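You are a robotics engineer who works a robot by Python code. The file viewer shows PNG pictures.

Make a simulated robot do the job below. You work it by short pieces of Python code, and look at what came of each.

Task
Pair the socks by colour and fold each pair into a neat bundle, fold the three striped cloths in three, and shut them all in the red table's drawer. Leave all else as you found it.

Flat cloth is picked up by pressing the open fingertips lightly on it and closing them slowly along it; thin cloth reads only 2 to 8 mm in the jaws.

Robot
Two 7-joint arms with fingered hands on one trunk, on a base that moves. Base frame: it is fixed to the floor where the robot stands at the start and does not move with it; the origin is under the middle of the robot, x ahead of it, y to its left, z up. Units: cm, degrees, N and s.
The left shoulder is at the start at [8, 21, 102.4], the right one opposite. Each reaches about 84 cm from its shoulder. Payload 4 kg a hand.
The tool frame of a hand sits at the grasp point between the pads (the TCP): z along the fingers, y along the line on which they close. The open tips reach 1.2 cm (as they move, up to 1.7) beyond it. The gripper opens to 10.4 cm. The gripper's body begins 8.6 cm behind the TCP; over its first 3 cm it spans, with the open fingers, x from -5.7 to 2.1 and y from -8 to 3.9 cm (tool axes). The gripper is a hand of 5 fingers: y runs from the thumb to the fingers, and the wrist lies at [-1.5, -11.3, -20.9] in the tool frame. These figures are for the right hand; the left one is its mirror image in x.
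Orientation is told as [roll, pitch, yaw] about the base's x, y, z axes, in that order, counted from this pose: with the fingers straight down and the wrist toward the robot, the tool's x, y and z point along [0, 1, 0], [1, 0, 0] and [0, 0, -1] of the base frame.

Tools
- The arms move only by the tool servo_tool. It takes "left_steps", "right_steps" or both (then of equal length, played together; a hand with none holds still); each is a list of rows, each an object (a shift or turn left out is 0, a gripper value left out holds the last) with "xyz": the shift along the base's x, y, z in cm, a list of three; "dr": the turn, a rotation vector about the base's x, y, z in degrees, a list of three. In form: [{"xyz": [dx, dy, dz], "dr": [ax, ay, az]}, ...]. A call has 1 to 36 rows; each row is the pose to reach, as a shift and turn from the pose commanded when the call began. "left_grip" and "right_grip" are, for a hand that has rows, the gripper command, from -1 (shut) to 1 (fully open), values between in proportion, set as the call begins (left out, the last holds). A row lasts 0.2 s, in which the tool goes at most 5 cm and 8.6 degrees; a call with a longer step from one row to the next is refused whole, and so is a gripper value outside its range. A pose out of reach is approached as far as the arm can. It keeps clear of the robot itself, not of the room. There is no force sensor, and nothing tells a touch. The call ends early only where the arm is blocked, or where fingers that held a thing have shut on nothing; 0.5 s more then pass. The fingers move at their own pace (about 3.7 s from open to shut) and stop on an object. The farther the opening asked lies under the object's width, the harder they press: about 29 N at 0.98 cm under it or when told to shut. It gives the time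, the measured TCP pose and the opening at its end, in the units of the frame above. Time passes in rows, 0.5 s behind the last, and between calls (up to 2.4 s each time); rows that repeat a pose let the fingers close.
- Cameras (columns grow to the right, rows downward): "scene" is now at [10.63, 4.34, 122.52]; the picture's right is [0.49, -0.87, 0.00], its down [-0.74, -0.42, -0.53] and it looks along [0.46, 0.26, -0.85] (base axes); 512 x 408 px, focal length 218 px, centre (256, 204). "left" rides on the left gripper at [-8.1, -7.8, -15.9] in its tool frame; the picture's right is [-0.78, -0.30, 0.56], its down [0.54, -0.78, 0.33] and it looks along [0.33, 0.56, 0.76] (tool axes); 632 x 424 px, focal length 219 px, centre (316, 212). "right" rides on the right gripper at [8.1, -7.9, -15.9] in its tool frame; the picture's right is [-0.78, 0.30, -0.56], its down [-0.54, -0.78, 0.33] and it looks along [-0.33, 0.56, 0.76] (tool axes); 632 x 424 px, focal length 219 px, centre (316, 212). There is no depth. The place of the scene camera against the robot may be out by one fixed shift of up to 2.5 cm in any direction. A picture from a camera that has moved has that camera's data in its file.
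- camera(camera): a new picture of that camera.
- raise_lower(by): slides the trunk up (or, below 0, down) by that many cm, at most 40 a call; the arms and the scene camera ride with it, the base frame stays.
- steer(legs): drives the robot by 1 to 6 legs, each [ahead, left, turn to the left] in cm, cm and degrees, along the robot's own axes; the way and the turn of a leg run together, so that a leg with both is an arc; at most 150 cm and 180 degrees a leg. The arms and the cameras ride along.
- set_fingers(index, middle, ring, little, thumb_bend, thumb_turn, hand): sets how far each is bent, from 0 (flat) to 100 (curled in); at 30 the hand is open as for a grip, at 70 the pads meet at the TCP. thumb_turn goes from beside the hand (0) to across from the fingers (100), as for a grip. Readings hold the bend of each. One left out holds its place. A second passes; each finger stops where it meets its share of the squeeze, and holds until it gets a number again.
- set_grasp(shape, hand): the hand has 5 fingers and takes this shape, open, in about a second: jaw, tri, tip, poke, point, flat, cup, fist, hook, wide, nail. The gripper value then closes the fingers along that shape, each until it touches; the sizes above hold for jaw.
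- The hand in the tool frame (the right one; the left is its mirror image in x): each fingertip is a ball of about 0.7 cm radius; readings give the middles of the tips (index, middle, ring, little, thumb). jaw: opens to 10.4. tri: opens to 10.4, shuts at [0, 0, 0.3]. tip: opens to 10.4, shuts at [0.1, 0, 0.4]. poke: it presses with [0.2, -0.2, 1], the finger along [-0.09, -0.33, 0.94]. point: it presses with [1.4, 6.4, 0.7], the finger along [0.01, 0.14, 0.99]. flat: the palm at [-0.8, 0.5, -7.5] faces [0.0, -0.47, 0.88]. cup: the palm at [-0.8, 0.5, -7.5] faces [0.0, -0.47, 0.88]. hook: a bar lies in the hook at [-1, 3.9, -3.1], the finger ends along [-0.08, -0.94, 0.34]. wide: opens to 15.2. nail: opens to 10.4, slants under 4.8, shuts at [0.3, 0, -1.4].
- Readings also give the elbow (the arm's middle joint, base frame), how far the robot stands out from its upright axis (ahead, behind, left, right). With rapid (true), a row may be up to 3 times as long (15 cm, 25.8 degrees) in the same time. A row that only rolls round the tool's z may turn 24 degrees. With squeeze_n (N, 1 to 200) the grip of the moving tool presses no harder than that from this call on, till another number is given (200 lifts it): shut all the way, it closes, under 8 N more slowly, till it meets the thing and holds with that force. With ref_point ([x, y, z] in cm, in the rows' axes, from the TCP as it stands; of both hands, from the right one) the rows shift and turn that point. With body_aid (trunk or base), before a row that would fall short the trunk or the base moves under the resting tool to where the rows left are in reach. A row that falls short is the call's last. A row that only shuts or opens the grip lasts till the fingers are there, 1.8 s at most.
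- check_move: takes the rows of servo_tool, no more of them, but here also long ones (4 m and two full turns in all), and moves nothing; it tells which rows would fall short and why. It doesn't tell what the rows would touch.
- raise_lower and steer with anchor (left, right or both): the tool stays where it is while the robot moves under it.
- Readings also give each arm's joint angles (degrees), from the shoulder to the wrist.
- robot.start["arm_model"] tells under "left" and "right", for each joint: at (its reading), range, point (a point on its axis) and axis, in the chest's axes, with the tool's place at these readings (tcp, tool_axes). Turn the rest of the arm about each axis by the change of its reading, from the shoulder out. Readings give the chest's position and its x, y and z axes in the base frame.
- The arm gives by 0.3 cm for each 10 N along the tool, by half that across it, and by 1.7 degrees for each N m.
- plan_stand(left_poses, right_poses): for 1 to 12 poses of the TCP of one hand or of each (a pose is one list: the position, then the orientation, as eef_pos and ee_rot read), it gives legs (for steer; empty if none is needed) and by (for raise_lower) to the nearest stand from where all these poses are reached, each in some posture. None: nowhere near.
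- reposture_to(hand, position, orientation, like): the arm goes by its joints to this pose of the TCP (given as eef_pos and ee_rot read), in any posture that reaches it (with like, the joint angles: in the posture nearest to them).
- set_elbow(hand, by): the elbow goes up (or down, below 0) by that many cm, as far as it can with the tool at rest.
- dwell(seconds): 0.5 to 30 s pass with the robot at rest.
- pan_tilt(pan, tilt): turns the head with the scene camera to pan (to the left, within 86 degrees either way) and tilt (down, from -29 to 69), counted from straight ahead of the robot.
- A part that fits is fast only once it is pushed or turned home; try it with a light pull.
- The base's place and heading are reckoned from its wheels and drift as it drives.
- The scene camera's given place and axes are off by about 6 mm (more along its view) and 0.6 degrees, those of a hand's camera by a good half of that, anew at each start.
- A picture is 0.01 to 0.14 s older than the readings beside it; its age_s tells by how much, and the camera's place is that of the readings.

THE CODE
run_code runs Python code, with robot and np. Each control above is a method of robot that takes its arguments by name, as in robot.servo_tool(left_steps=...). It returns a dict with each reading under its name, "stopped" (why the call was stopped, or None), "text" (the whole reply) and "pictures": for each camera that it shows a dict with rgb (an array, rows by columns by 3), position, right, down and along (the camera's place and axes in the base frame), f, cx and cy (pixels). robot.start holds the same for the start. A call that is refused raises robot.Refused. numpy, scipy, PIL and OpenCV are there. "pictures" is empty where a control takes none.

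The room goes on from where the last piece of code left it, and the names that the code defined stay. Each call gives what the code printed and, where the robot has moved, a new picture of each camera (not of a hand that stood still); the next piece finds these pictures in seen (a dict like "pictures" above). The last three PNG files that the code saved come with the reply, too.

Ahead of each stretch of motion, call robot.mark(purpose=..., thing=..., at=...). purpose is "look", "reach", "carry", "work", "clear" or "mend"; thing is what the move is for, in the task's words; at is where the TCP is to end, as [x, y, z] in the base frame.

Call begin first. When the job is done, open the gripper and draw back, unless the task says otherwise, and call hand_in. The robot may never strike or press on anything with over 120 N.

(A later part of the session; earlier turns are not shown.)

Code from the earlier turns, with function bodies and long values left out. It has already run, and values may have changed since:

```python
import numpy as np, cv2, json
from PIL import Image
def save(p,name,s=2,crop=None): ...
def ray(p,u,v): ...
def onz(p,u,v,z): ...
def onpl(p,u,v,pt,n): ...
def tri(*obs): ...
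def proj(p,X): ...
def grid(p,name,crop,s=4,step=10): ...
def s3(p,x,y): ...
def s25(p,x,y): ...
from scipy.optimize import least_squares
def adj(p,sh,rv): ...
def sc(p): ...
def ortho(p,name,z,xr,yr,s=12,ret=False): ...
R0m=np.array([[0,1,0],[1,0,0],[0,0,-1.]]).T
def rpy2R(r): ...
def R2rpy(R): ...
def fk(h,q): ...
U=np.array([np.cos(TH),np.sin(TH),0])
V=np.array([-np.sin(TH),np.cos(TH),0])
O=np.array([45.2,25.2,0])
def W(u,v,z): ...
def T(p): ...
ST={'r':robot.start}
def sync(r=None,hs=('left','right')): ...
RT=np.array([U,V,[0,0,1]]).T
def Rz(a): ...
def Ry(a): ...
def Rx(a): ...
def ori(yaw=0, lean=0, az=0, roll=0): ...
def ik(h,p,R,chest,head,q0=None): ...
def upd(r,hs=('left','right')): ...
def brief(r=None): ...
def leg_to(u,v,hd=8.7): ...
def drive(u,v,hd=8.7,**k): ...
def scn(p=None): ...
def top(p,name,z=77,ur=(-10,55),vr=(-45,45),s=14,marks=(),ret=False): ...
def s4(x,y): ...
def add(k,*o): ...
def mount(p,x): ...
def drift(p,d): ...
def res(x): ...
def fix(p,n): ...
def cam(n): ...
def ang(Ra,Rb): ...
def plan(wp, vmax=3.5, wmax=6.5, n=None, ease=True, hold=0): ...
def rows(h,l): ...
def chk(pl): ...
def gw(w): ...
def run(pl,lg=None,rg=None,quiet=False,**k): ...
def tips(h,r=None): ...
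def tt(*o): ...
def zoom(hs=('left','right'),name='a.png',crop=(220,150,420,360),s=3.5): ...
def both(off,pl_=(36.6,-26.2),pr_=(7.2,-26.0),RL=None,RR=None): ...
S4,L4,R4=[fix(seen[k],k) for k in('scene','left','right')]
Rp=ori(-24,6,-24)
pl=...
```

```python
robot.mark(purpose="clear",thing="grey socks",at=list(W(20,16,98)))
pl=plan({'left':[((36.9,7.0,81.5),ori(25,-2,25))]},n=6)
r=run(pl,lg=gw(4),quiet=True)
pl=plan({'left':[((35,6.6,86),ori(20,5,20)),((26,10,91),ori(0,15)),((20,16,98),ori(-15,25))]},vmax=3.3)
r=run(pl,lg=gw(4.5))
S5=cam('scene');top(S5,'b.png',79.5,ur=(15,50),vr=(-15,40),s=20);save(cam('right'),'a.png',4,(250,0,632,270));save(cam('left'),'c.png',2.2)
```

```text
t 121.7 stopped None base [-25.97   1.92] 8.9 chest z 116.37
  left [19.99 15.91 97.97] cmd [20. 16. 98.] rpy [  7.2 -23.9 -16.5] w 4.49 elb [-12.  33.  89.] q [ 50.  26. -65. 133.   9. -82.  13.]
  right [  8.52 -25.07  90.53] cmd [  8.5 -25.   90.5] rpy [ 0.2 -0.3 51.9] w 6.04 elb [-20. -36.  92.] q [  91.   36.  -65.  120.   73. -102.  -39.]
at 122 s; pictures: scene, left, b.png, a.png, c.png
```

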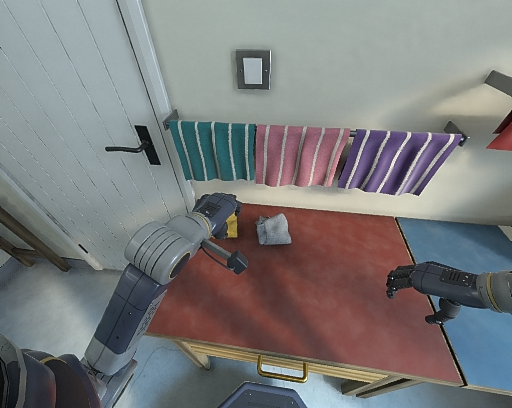

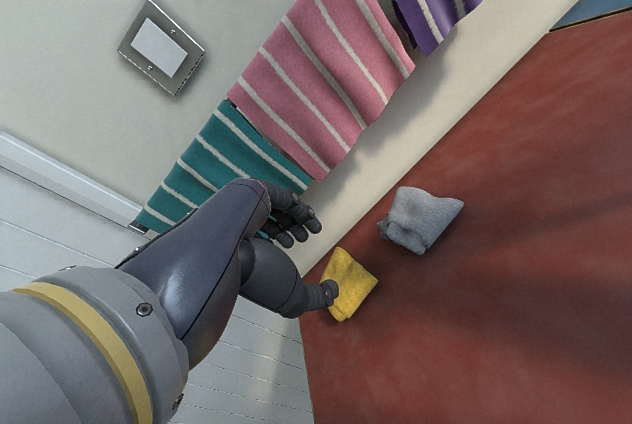

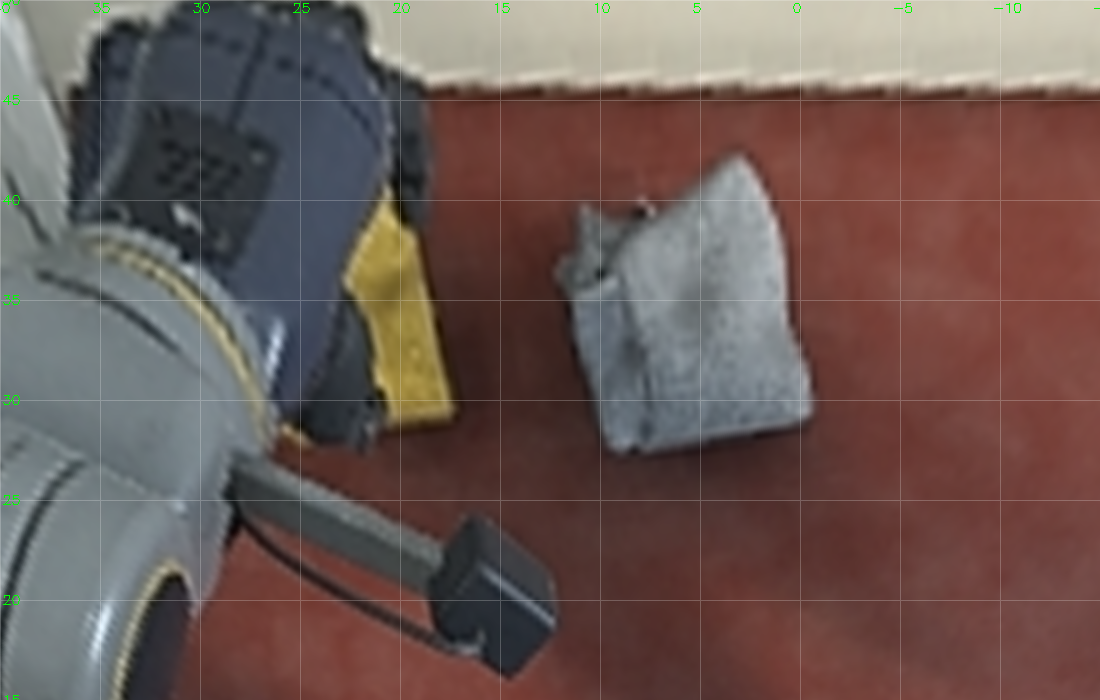

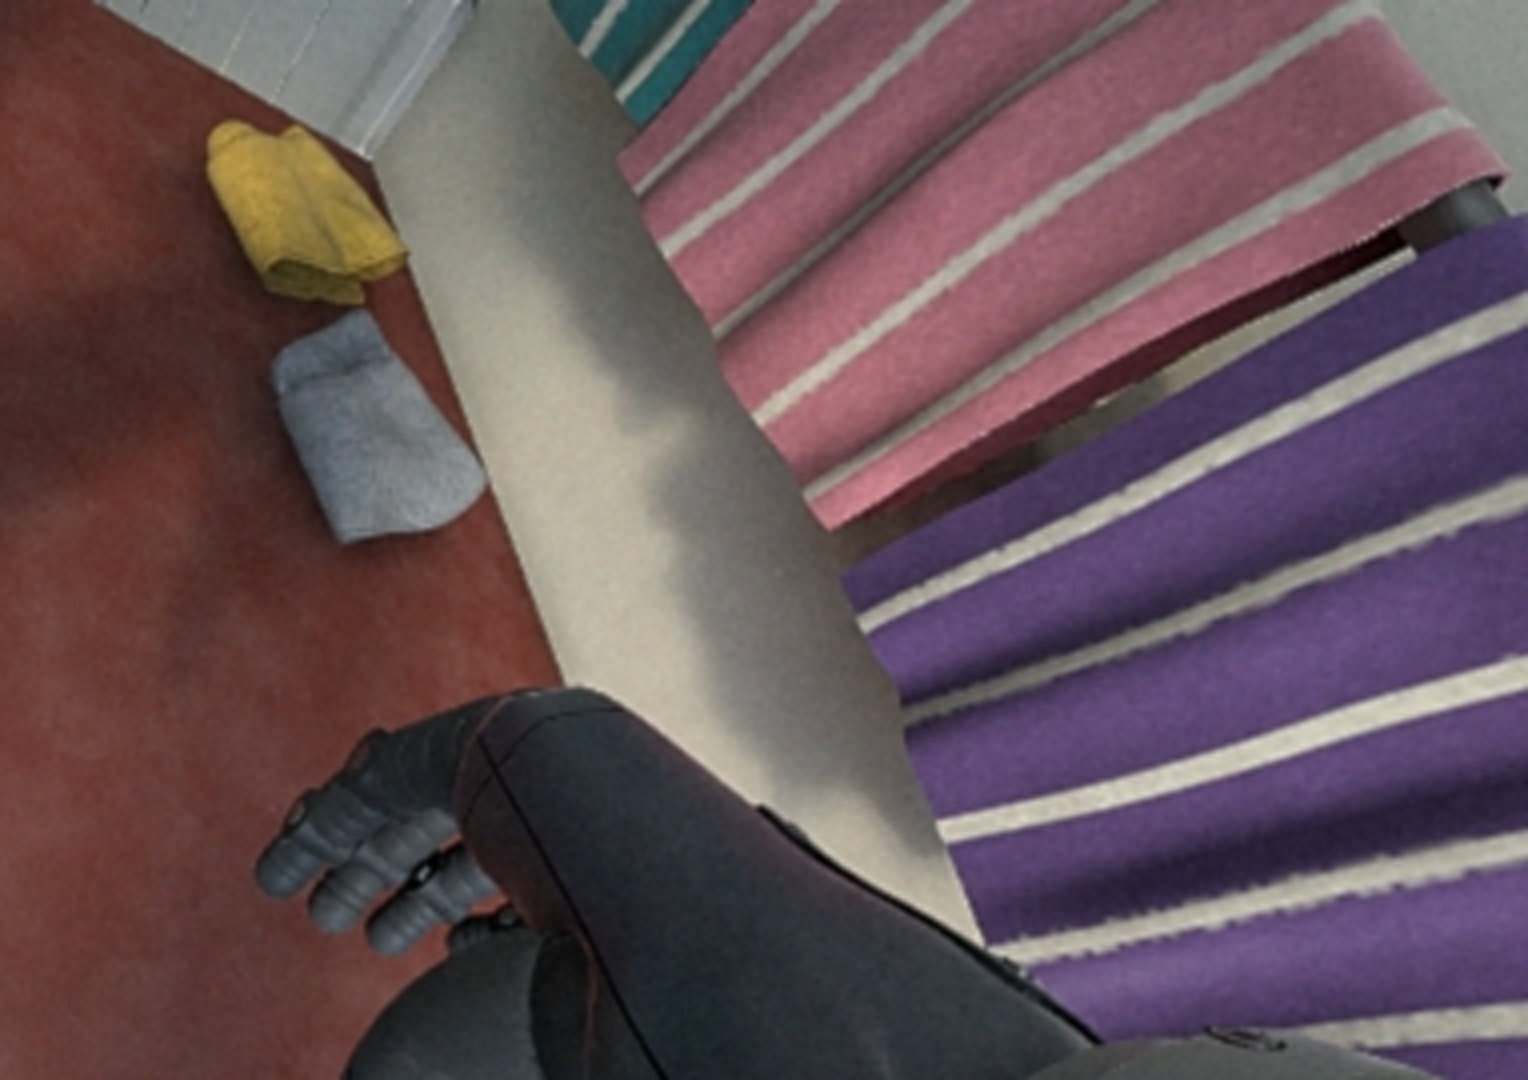

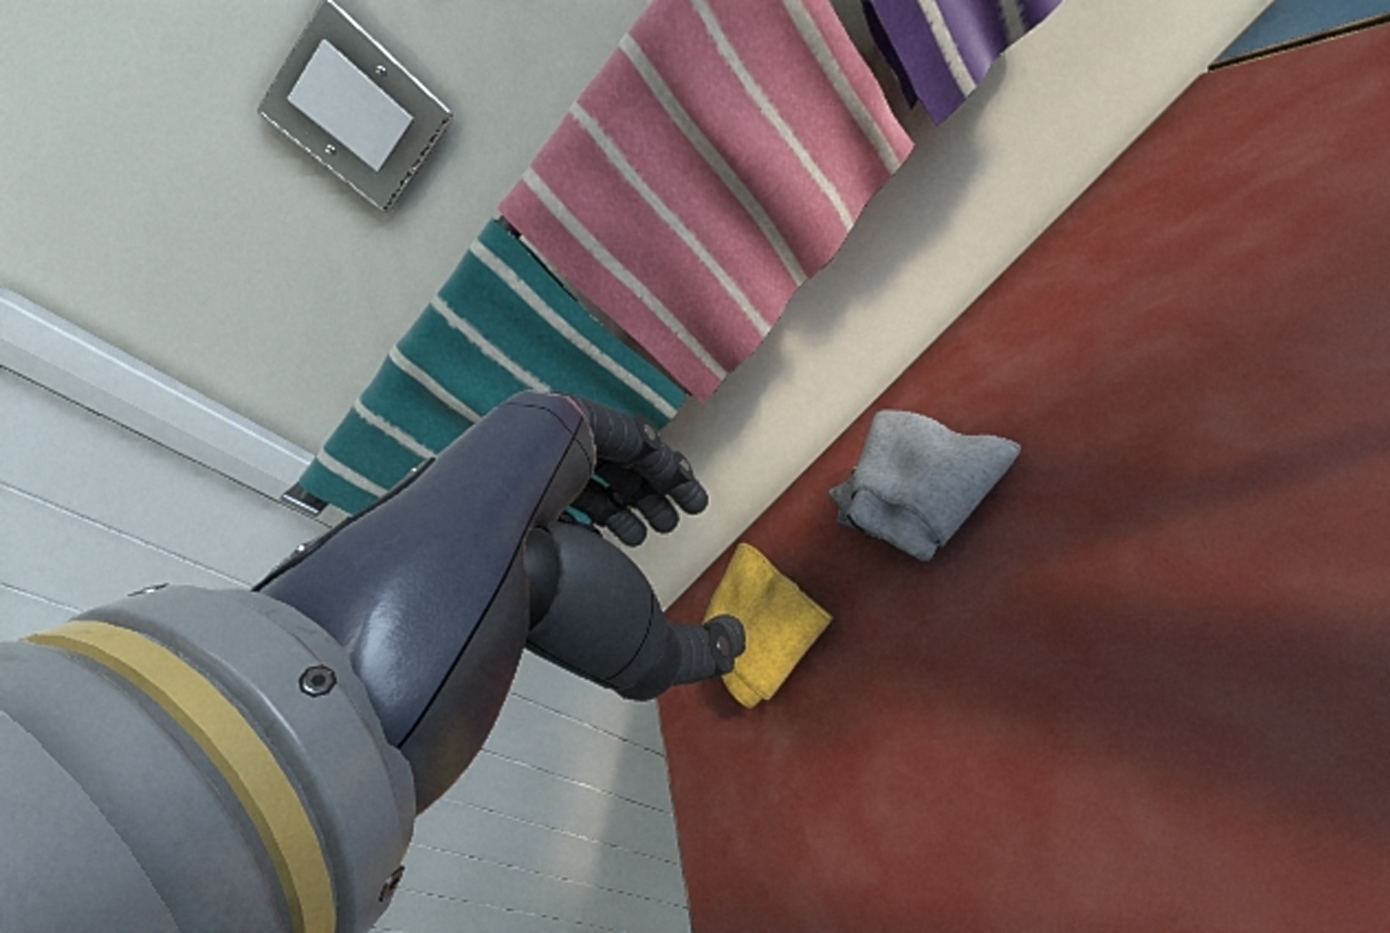

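```python
L5,R5=cam('left'),cam('right')
grid(L5,'a.png',(360,0,460,80),10);grid(R5,'b.png',(440,20,632,160),7);grid(L4,'c.png',(0,60,280,220),5)
```

```text
at 122 s; pictures: a.png, b.png, c.png
```

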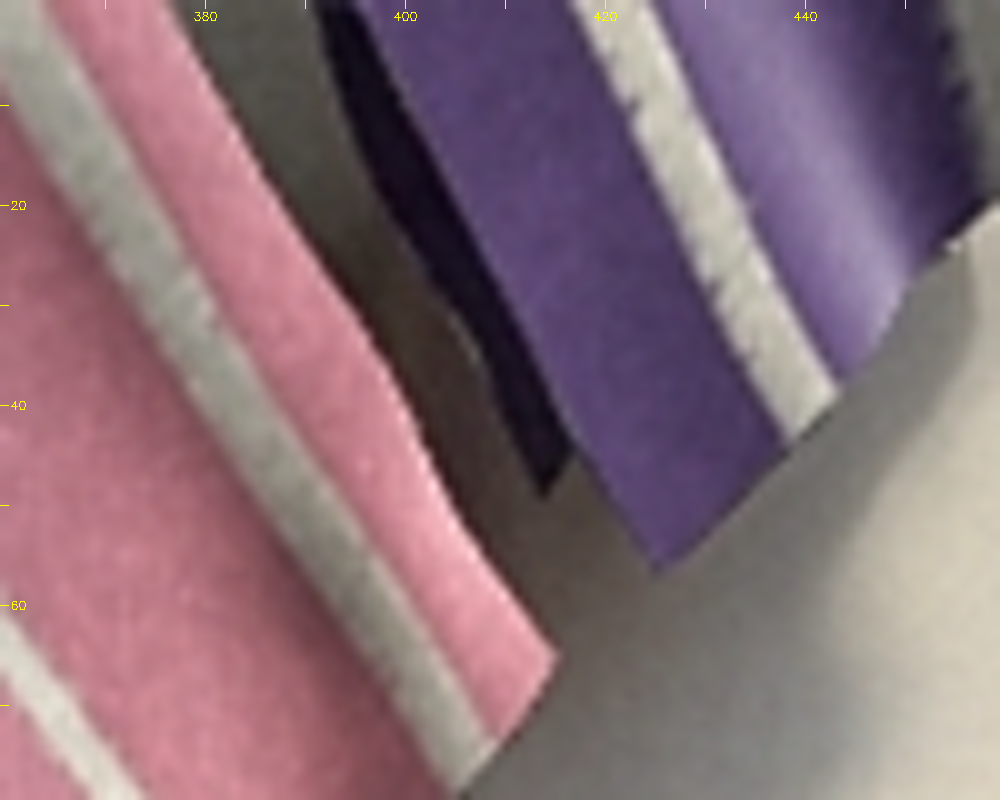

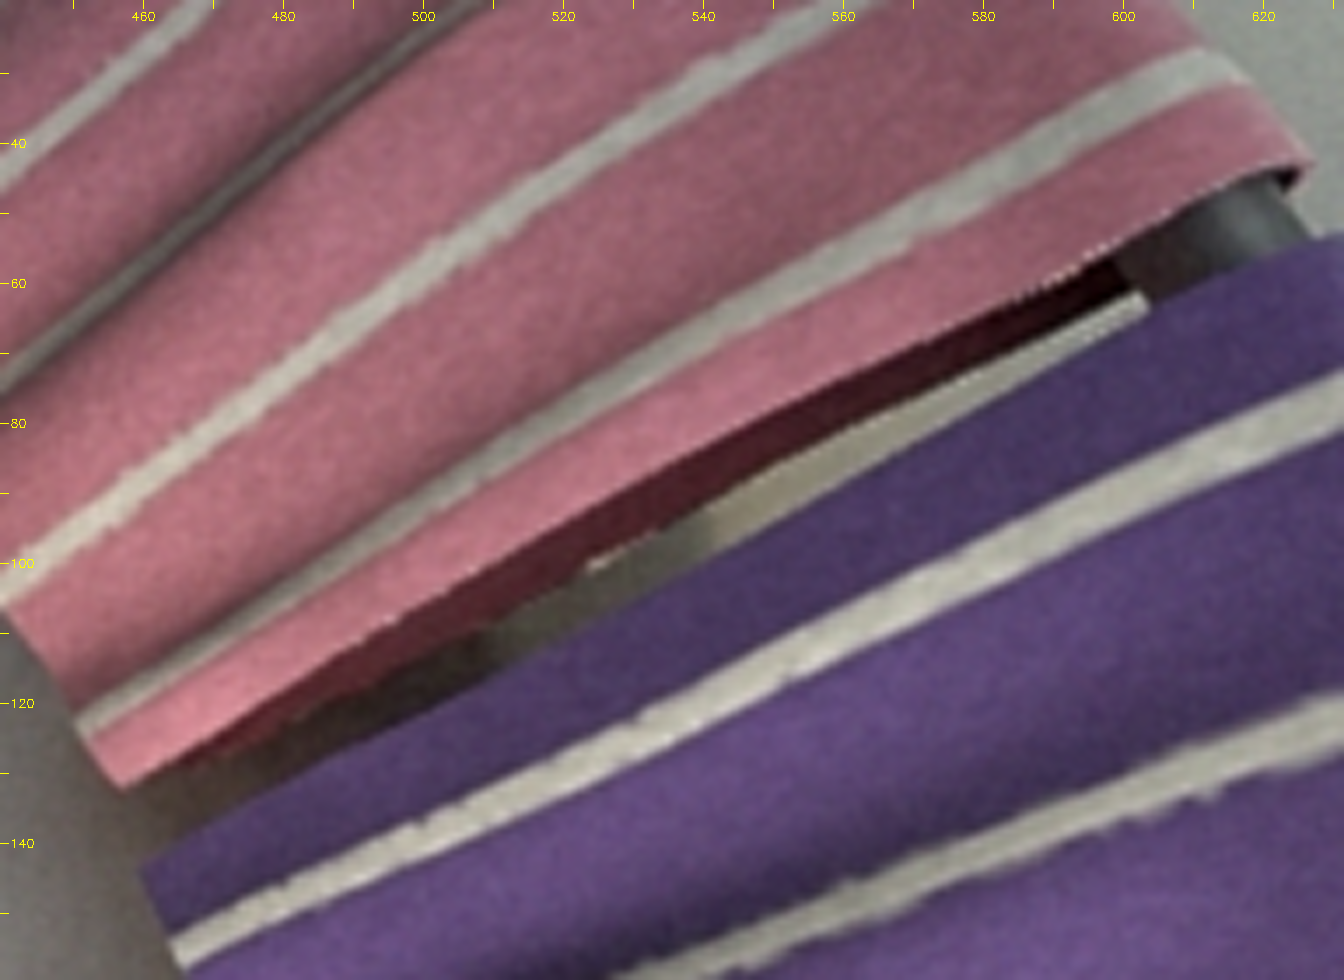

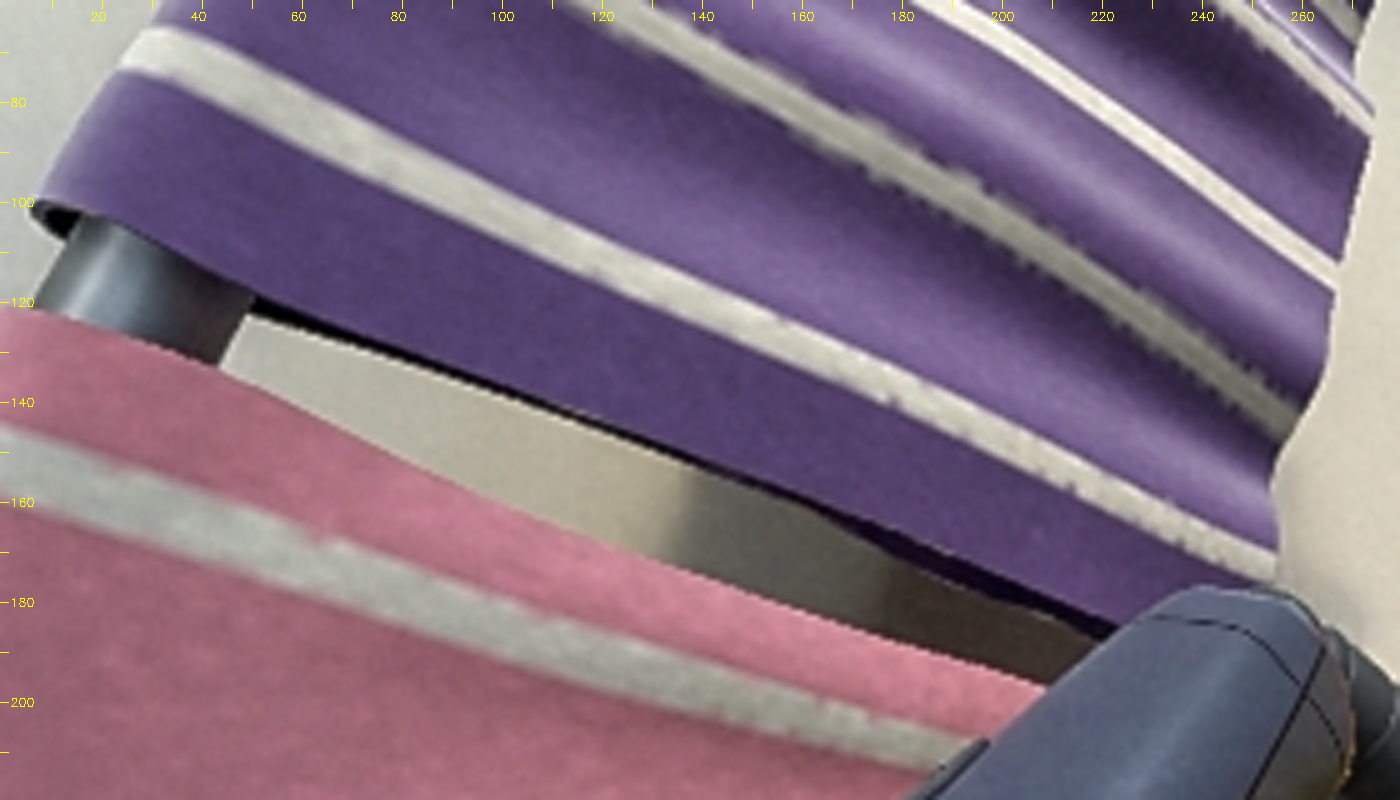

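```python
print('purple front BL',tt((L5,425.3,56.7),(R5,459.3,143.3)))
print('pink front BR',tt((L5,415,64.5),(R5,456.3,132)))
for v in(-12.4,-12.8,-13.2): print('purple back corner',T(onpl(L5,413.3,48.8,W(0,v,0),V)))
# bar: tangent rays in (u,z) plane
def uz(p,x,y):
    o,d=ray(p,x,y);o=T(o);d=RT.T@d;d2=np.array([d[0],d[2]]);return np.array([o[0],o[2]]),d2/np.linalg.norm(d2)
tang=[(uz(L4,11,112),1),(uz(L4,46.3,125.5),-1),(uz(R5,624,49),1),(uz(R5,600.5,60),-1),(uz(S4,275,90+148/4),1),(uz(S4,277,90+175/4),-1)]
def f(x): return [ (np.array([-d[1],d[0]])@(x[:2]-o))+s*x[2] for (o,d),s in tang]
o_=least_squares(f,[41,112,1]);print(o_.x,o_.fun,[t[0][0] for t in tang])
ub=o_.x[0]
print('cloth top',T(onpl(L4,6,102,W(ub,0,0),U)),T(onpl(R5,627,42.5,W(ub,0,0),U)))
def wall(p,name,u=40.2,vr=(-42,42),zr=(80,132),s=16):
    zs=np.arange(zr[1],zr[0],-1/s);vs=np.arange(vr[1],vr[0],-1/s)
    A,B=np.meshgrid(zs,vs,indexing='ij');X=O+u*U+B[...,None]*V+A[...,None]*np.array([0,0,1.])
    uv=proj(p,X).astype(np.float32)
    a=cv2.remap(np.asarray(p['rgb']).astype(np.uint8),uv[...,0],uv[...,1],cv2.INTER_CUBIC);b=a.copy()
    xs=range(int(np.ceil(zr[0]/5)*5),int(zr[1])+1,5);ys=range(int(np.ceil(vr[0]/5)*5),int(vr[1])+1,5)
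    for x in xs: cv2.line(b,(0,int((zr[1]-x)*s)),(a.shape[1],int((zr[1]-x)*s)),(255,255,255),1)
    for y in ys: cv2.line(b,(int((vr[1]-y)*s),0),(int((vr[1]-y)*s),a.shape[0]),(255,255,255),1)
    a=cv2.addWeighted(a,.75,b,.25,0)
    for x in xs: cv2.putText(a,str(x),(2,int((zr[1]-x)*s)+4),0,.45,(0,255,0),1)
    for y in ys: cv2.putText(a,str(y),(int((vr[1]-y)*s)-8,12),0,.45,(0,255,0),1)
    Image.fromarray(a).save(name)
wall(S5,'a.png',40.3);wall(L5,'b.png',40.3)
print('switch',T(onpl(L5,161,47,W(47.5,0,0),U)),T(onpl(L5,175,96,W(47.8,0,0),U)),T(onpl(L5,205,52,W(47.8,0,0),U)),T(onpl(L5,118,51,W(47.8,0,0),U)))
```

```text
purple front BL (array([ 39.91, -12.3 ,  95.46]), [0.2, 0.2])
pink front BR (array([ 39.64, -10.35,  95.89]), [0.25, 0.25])
purple back corner [ 41.59 -12.4   97.38]
purple back corner [ 42.26 -12.8   97.19]
purple back corner [ 42.94 -13.2   96.99]
[ 40.47 112.14   0.79] [-0.04 -0.12  0.07  0.1  -0.03  0.02] [array([ 17.49, 108.26]), array([ 17.49, 108.26]), array([ -2.95, 106.39]), array([ -2.95, 106.39]), array([-13.43, 138.5 ]), array([-13.43, 138.5 ])]
cloth top [ 40.47 -12.91 113.35] [ 40.47 -11.19 113.25]
switch [ 47.5   13.41 124.28] [ 47.8   17.87 119.78] [ 47.8    9.59 119.81] [ 47.8   17.93 128.07]
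at 122 s; pictures: a.png, b.png
```

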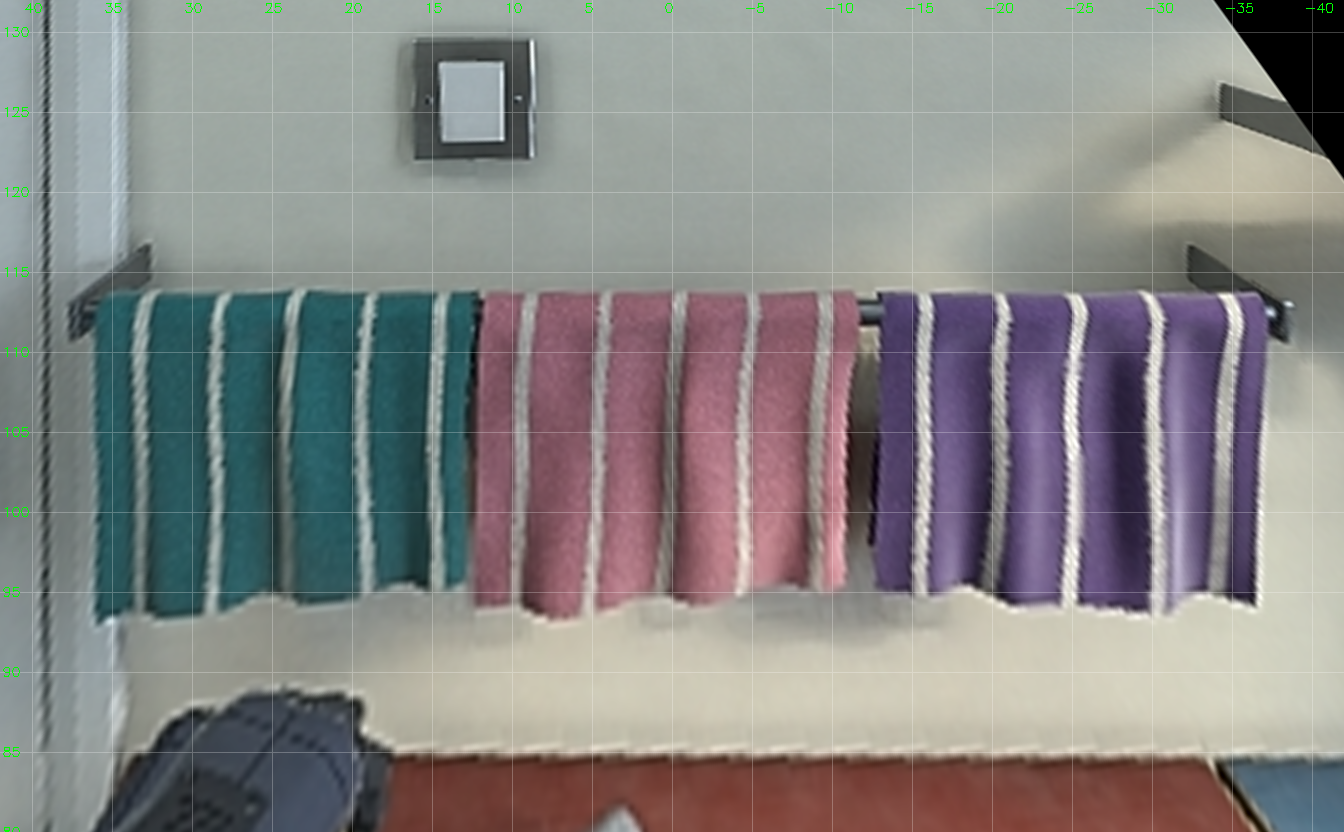

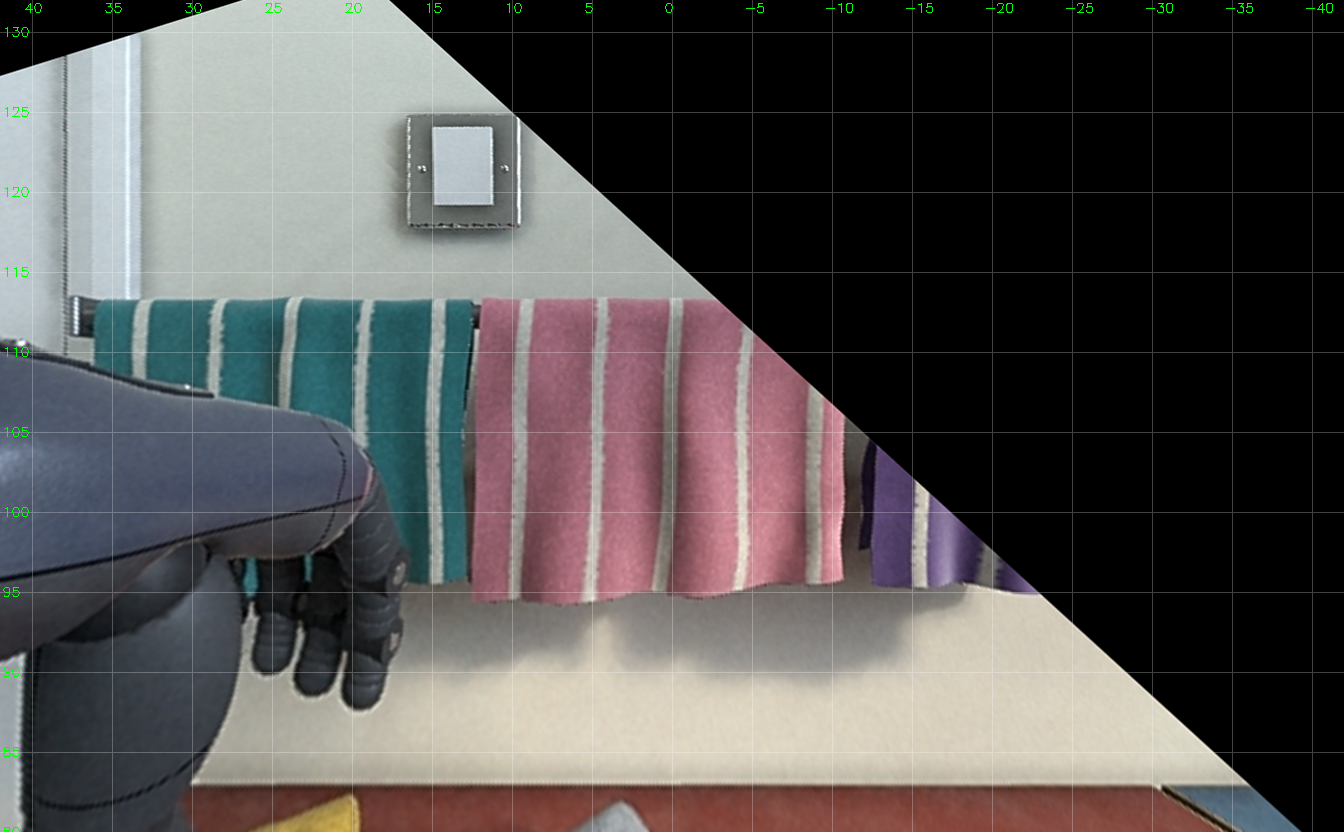

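```python
def Rh(h,lean=0,roll=8,tw=10):
    s=1 if h=='right' else -1
    return RT@Ry(-lean)@Rz(s*tw)@Rx(s*roll)@R0m
def two(l,vc,half):
    # l: list of (u,z,lean[,roll,tw[,half]])
    o={}
    for h,s in(('left',1),('right',-1)):
        o[h]=[((w[0],vc+s*(w[5] if len(w)>5 else half),w[1]),Rh(h,*w[2:5])) for w in l]
    return o
robot.mark(purpose="reach",thing="purple striped cloth",at=list(W(40.5,-24.9,112.3)))
r=drive(-36,-24.9);brief()
for half in(8.7,9.6):
    pl=plan(two([(25,110,35),(36,117,40),(40.5,112.3,40),(30,115,35),(22,101,30),(10,91,30),(-2,80,30)],-24.9,half),vmax=6,wmax=12)
    print(len(pl['left']));chk(pl)
```

```text
t 124.2 stopped None base [-36.12 -25.51] 8.5 chest z 116.37
  left [  9.98 -11.74  97.98] cmd [  9.98 -11.74  97.98] rpy [  7.2 -23.8 -16.7] w 4.49 elb [-22.   6.  89.] q [ 50.  26. -65. 133.   9. -82.  13.]
  right [ -1.63 -52.69  90.52] cmd [ -1.63 -52.69  90.52] rpy [ 0.  -0.1 51.6] w 6.04 elb [-30. -64.  92.] q [  92.   36.  -66.  121.   72. -102.  -39.]
22
every row is in reach
left fingertips at the last pose, as now bent (base frame): [[48.4, 8.2, 81.1], [48.5, 9.9, 81.1], [48.5, 11.5, 81.3], [48.2, 13.1, 82.5], [43.2, 9.0, 78.3]]
right fingertips at the last pose, as now bent (base frame): [[51.3, -6.5, 81.5], [51.9, -8.1, 81.5], [52.4, -9.6, 81.8], [52.6, -11.3, 82.9], [45.3, -9.3, 77.9]]
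22
every row is in reach
left fingertips at the last pose, as now bent (base frame): [[48.2, 9.0, 81.1], [48.3, 10.7, 81.1], [48.4, 12.4, 81.3], [48.0, 14.0, 82.5], [43.1, 9.9, 78.3]]
right fingertips at the last pose, as now bent (base frame): [[51.4, -7.4, 81.5], [52.0, -9.0, 81.5], [52.5, -10.5, 81.8], [52.7, -12.2, 82.9], [45.4, -10.2, 77.9]]
at 124 s; pictures: scene, right, left
```

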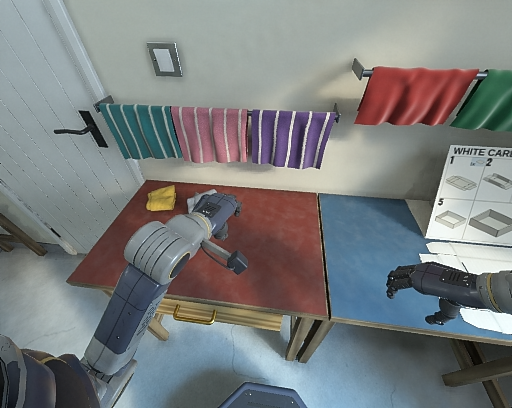

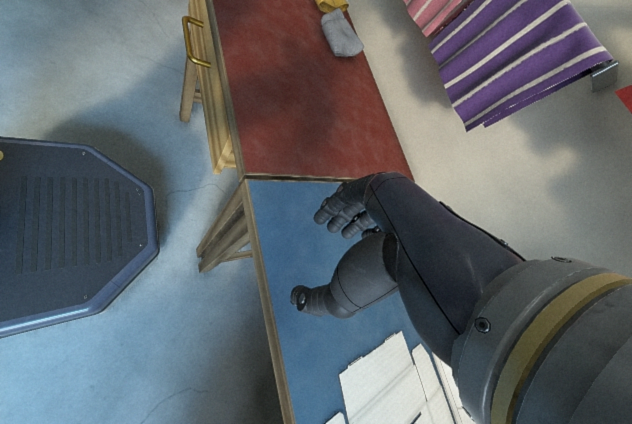

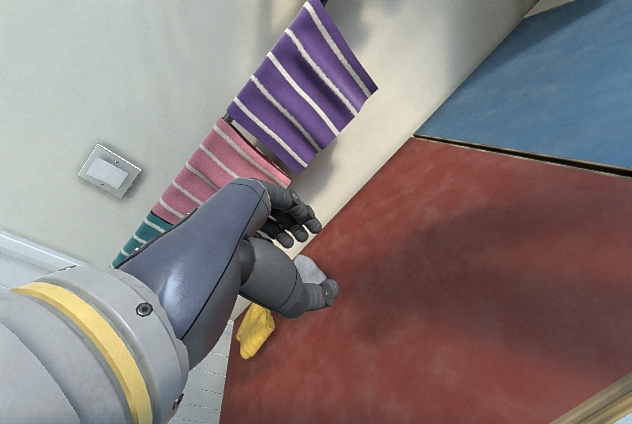

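```python
S6,L6,R6=cam('scene'),cam('left'),cam('right')
grid(R6,'a.png',(420,0,632,150),6);wall(S6,'b.png',40.3,vr=(-55,15),zr=(85,132),s=18);grid(L6,'c.png',(200,0,400,200),6)
```

```text
at 124 s; pictures: a.png, b.png, c.png
```

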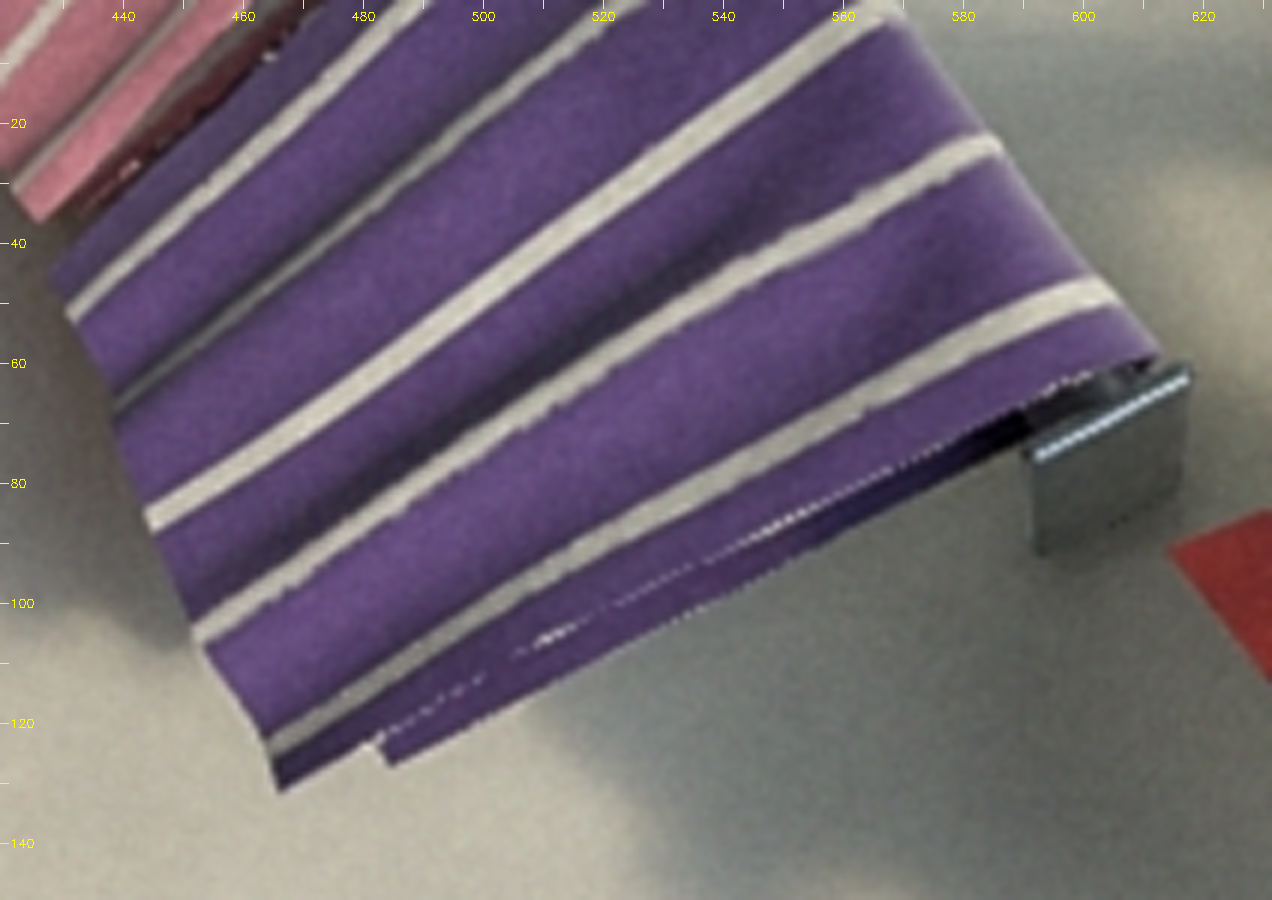

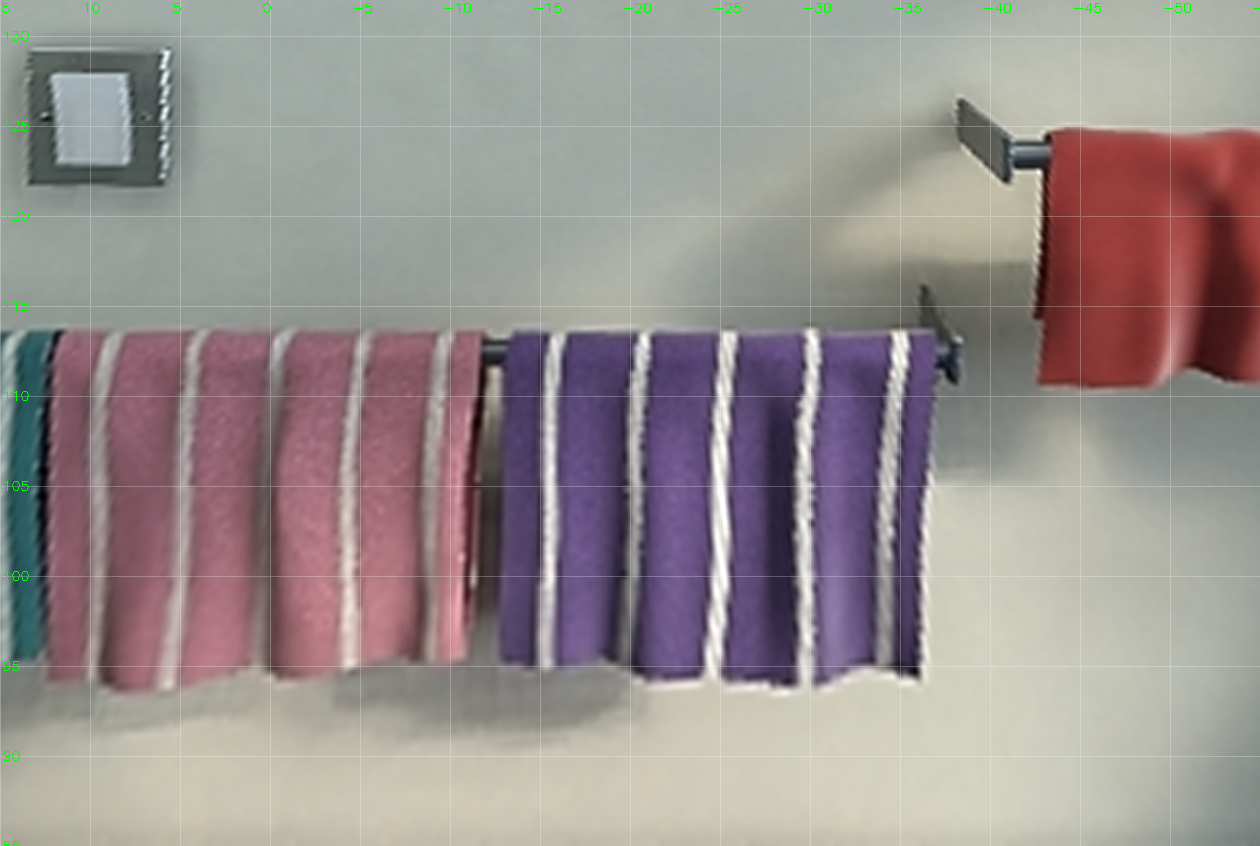

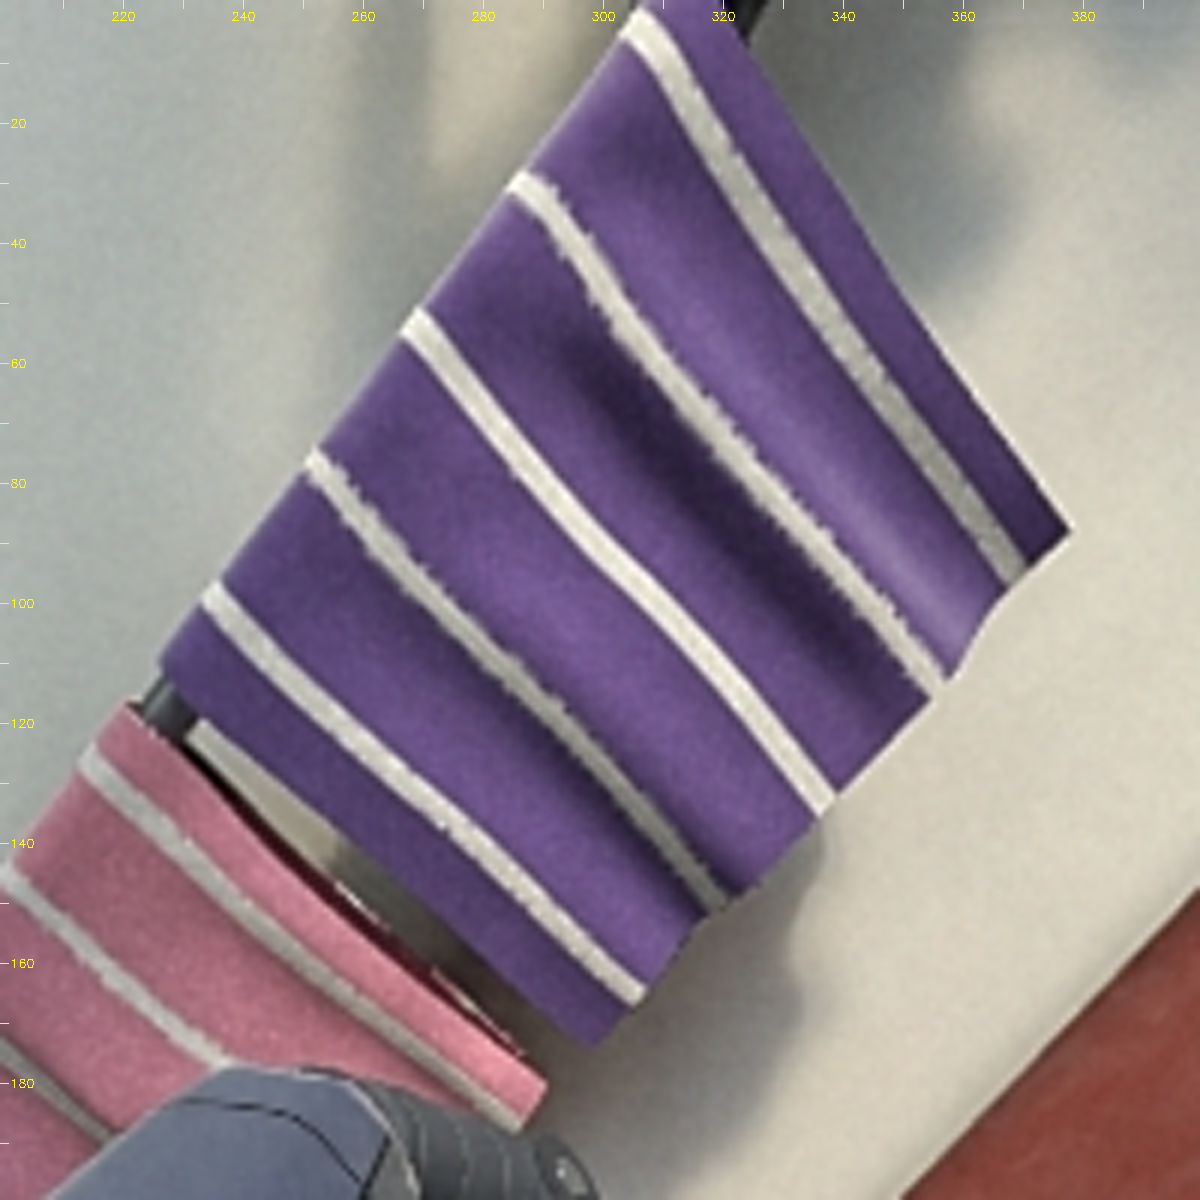

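```python
print('front BR',tt((L6,378,87.5),(R6,465.5,131.5)))
print('front BL',tt((L6,297.5,174),(R6,427.3,45)))
print('pink BR',tt((L6,290,180),(R6,425.3,36.3)))
print('back BR',[T(onpl(R6,484.3,127,W(0,v,0),V)) for v in(-36,-36.5)])
print('top stripes',tt((L6,303.5,3),(R6,604,47.5)),tt((L6,284.5,29.5),(R6,585.5,23)))
print('bar',T(onpl(L6,228.5,117.5,W(40.5,0,0),U)),T(onpl(R6,598,66,W(40.5,0,0),U)),T(onpl(R6,612,58.5,W(40.5,0,0),U)))
print('bracket',T(onpl(R6,618,62,W(0,-37.9,0),V)),T(onpl(R6,591.5,75.5,W(0,-37.9,0),V)),T(onpl(R6,592,92,W(0,-37.9,0),V)))
```

```text
front BR (array([ 38.87, -35.62,  94.98]), [0.29, 0.29])
front BL (array([ 39.46, -12.83,  95.41]), [0.36, 0.36])
pink BR (array([ 39.24, -10.85,  95.83]), [0.37, 0.37])
back BR [array([ 40.94, -36.  ,  97.28]), array([ 39.41, -36.5 ,  97.54])]
top stripes (array([ 40.07, -34.52, 113.31]), [0.19, 0.19]) (array([ 40.12, -29.69, 113.24]), [0.17, 0.17])
bar [ 40.5  -12.46 112.21] [ 40.5  -36.39 111.89] [ 40.5  -36.42 113.18]
bracket [ 38.51 -37.9  113.14] [ 38.24 -37.9  110.78] [ 46.65 -37.9  110.64]
at 124 s; pictures: none, as the robot has not moved
```

```python
for h in('left','right'): r=robot.set_grasp(shape='tri',hand=h);ST['r']=r
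def Rh(h,lean=0,roll=None,tw=None):
    s=1 if h=='right' else -1
    roll=5 if roll is None else roll;tw=10 if tw is None else tw
    return RT@Ry(-lean)@Rz(s*tw)@Rx(s*roll)@R0m
vc=-24.6;half=8.9
wp=two([(22,111,42),(33,116.5,50),(36.8,115.1,50)],vc,half)
wp['right'][0]=((18,-40,107),Rh('right',35,5,22))
pl=plan(wp,vmax=4);print(len(pl['left']));chk(pl)
r=run(pl,lg=gw(4.4),rg=gw(4.4))
print(r['left_fingertips'],r['right_fingertips']);print(tips('left'),tips('right'))
zoom()
```

```text
15
every row is in reach
left fingertips at the last pose, as now bent (base frame): [[87.9, 13.9, 119.3], [88.1, 15.7, 119.4], [79.4, 17.7, 118.4], [78.8, 18.7, 118.8], [80.2, 15.7, 110.6]]
right fingertips at the last pose, as now bent (base frame): [[90.0, 0.2, 119.2], [90.7, -1.5, 119.4], [83.0, -5.9, 118.4], [82.8, -7.1, 118.8], [83.2, -3.8, 110.5]]
t 131.3 stopped None base [-36.12 -25.51] 8.5 chest z 116.33
  left [ 36.85 -15.62 115.07] cmd [ 36.8 -15.7 115.1] rpy [  6.6 -48.9 -15.4] w 4.46 elb [ -4.   6. 102.] q [ 20.  64. -44.  83.  10. -48.  27.]
  right [ 36.83 -33.42 115.05] cmd [ 36.8 -33.5 115.1] rpy [ -6.6 -48.8  15.5] w 4.39 elb [ -3. -56. 103.] q [ 18.  66. -47.  82.   8. -48.  32.]
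[[-0.8, 2.88, 0.35], [0.87, 2.88, 0.23], [2.38, -0.63, -5.51], [3.6, -0.78, -6.22], [-0.03, -3.04, 0.3]] [[0.74, 2.91, 0.45], [-0.83, 2.9, 0.38], [-2.56, -0.68, -5.43], [-3.57, -0.76, -6.15], [-0.05, -2.99, 0.33]]
[[ 38.8  -16.94 116.95]
 [ 39.01 -15.29 117.16]
 [ 32.74 -12.7  118.37]
 [ 32.33 -11.41 118.82]
 [ 35.14 -15.15 112.58]] [[ 38.88 -32.14 116.89]
 [ 39.11 -33.68 117.05]
 [ 32.79 -36.53 118.29]
 [ 32.38 -37.6  118.77]
 [ 35.19 -33.96 112.59]]
at 131 s; pictures: scene, right, left, a.png
```

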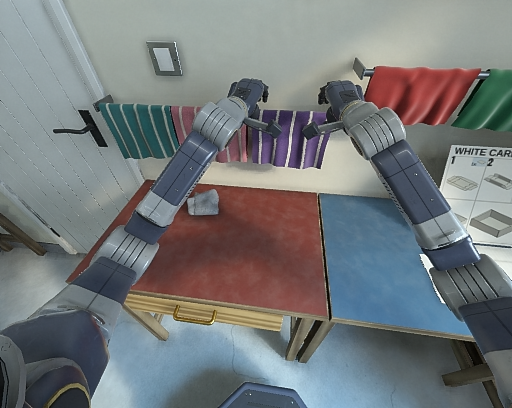

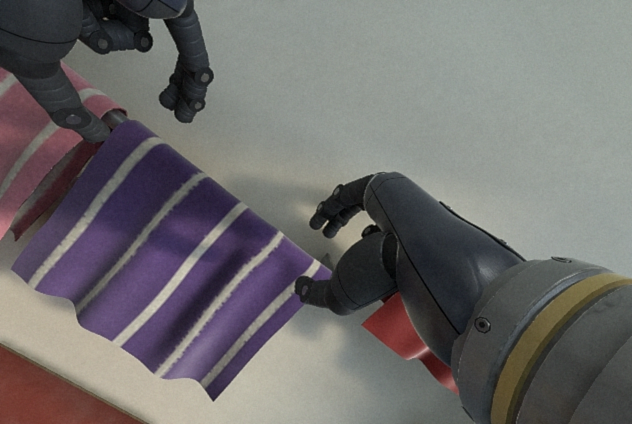

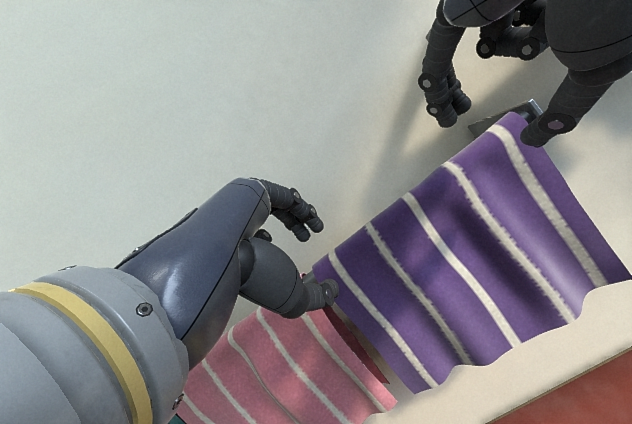

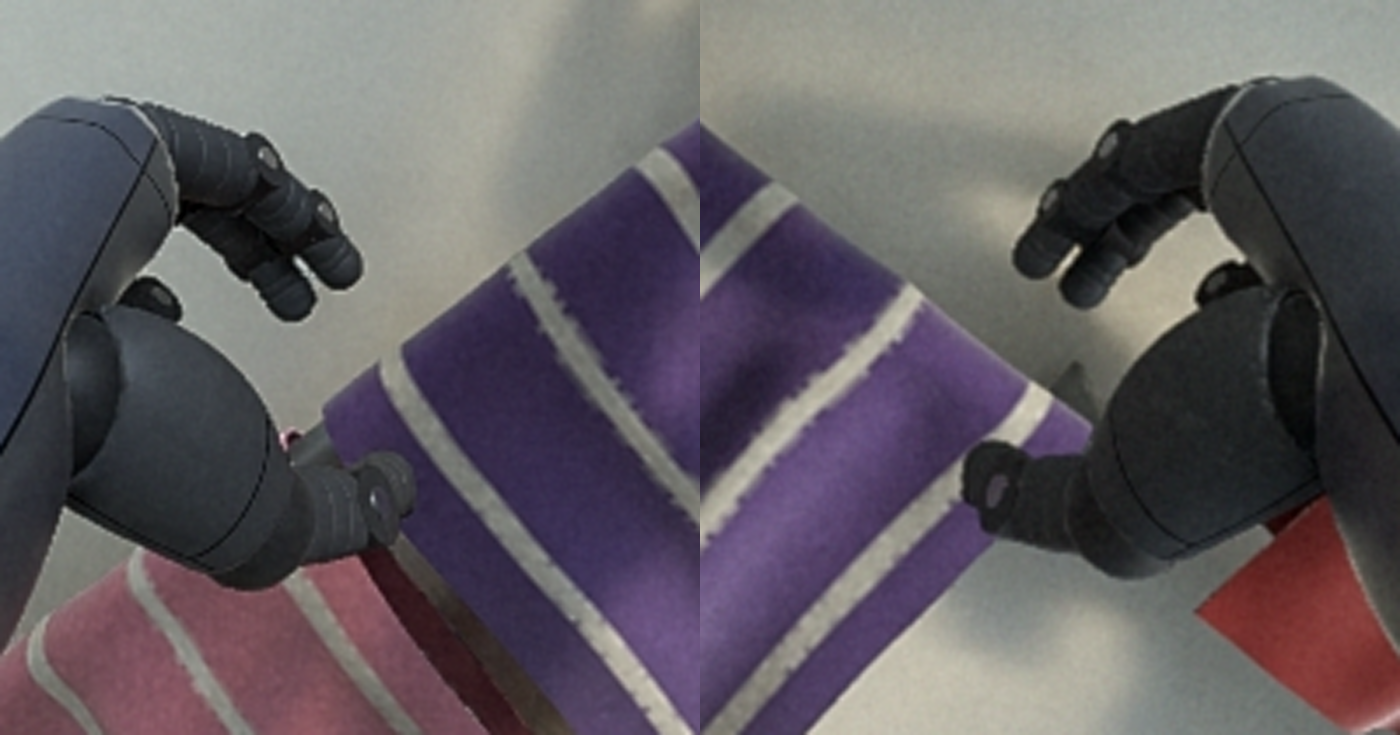

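```python
L7,R7=cam('left'),cam('right')
print(tt((L7,331.3,251.7),(R7,162,140.5)),tt((L7,497,125),(R7,317.5,261)),tt((L7,406.5,194),(R7,244.5,205)))
def overlay(p,pts,name,crop,s=5):
    a=np.asarray(p['rgb']).astype(np.uint8)[crop[1]:crop[3],crop[0]:crop[2]]
    a=cv2.resize(a,None,fx=s,fy=s,interpolation=cv2.INTER_CUBIC).copy()
    for q in pts:
        x,y=(proj(p,W(*q))-crop[:2]+.5)*s;cv2.circle(a,(int(x),int(y)),2,(0,255,0),-1)
    Image.fromarray(a).save(name)
ring=[(40.3+.8*np.cos(a),v,112.15+.8*np.sin(a)) for a in np.linspace(0,6.28,24) for v in(-12.2,-37.0)]
overlay(R7,ring,'a.png',(70,80,190,180),8);overlay(L7,ring,'b.png',(450,70,570,170),8)
```

```text
(array([ 41.15, -15.9 , 113.45]), [0.08, 0.08]) (array([ 39.66, -34.82, 113.83]), [0.19, 0.19]) (array([ 40.84, -25.59, 113.52]), [0.11, 0.11])
at 131 s; pictures: a.png, b.png
```

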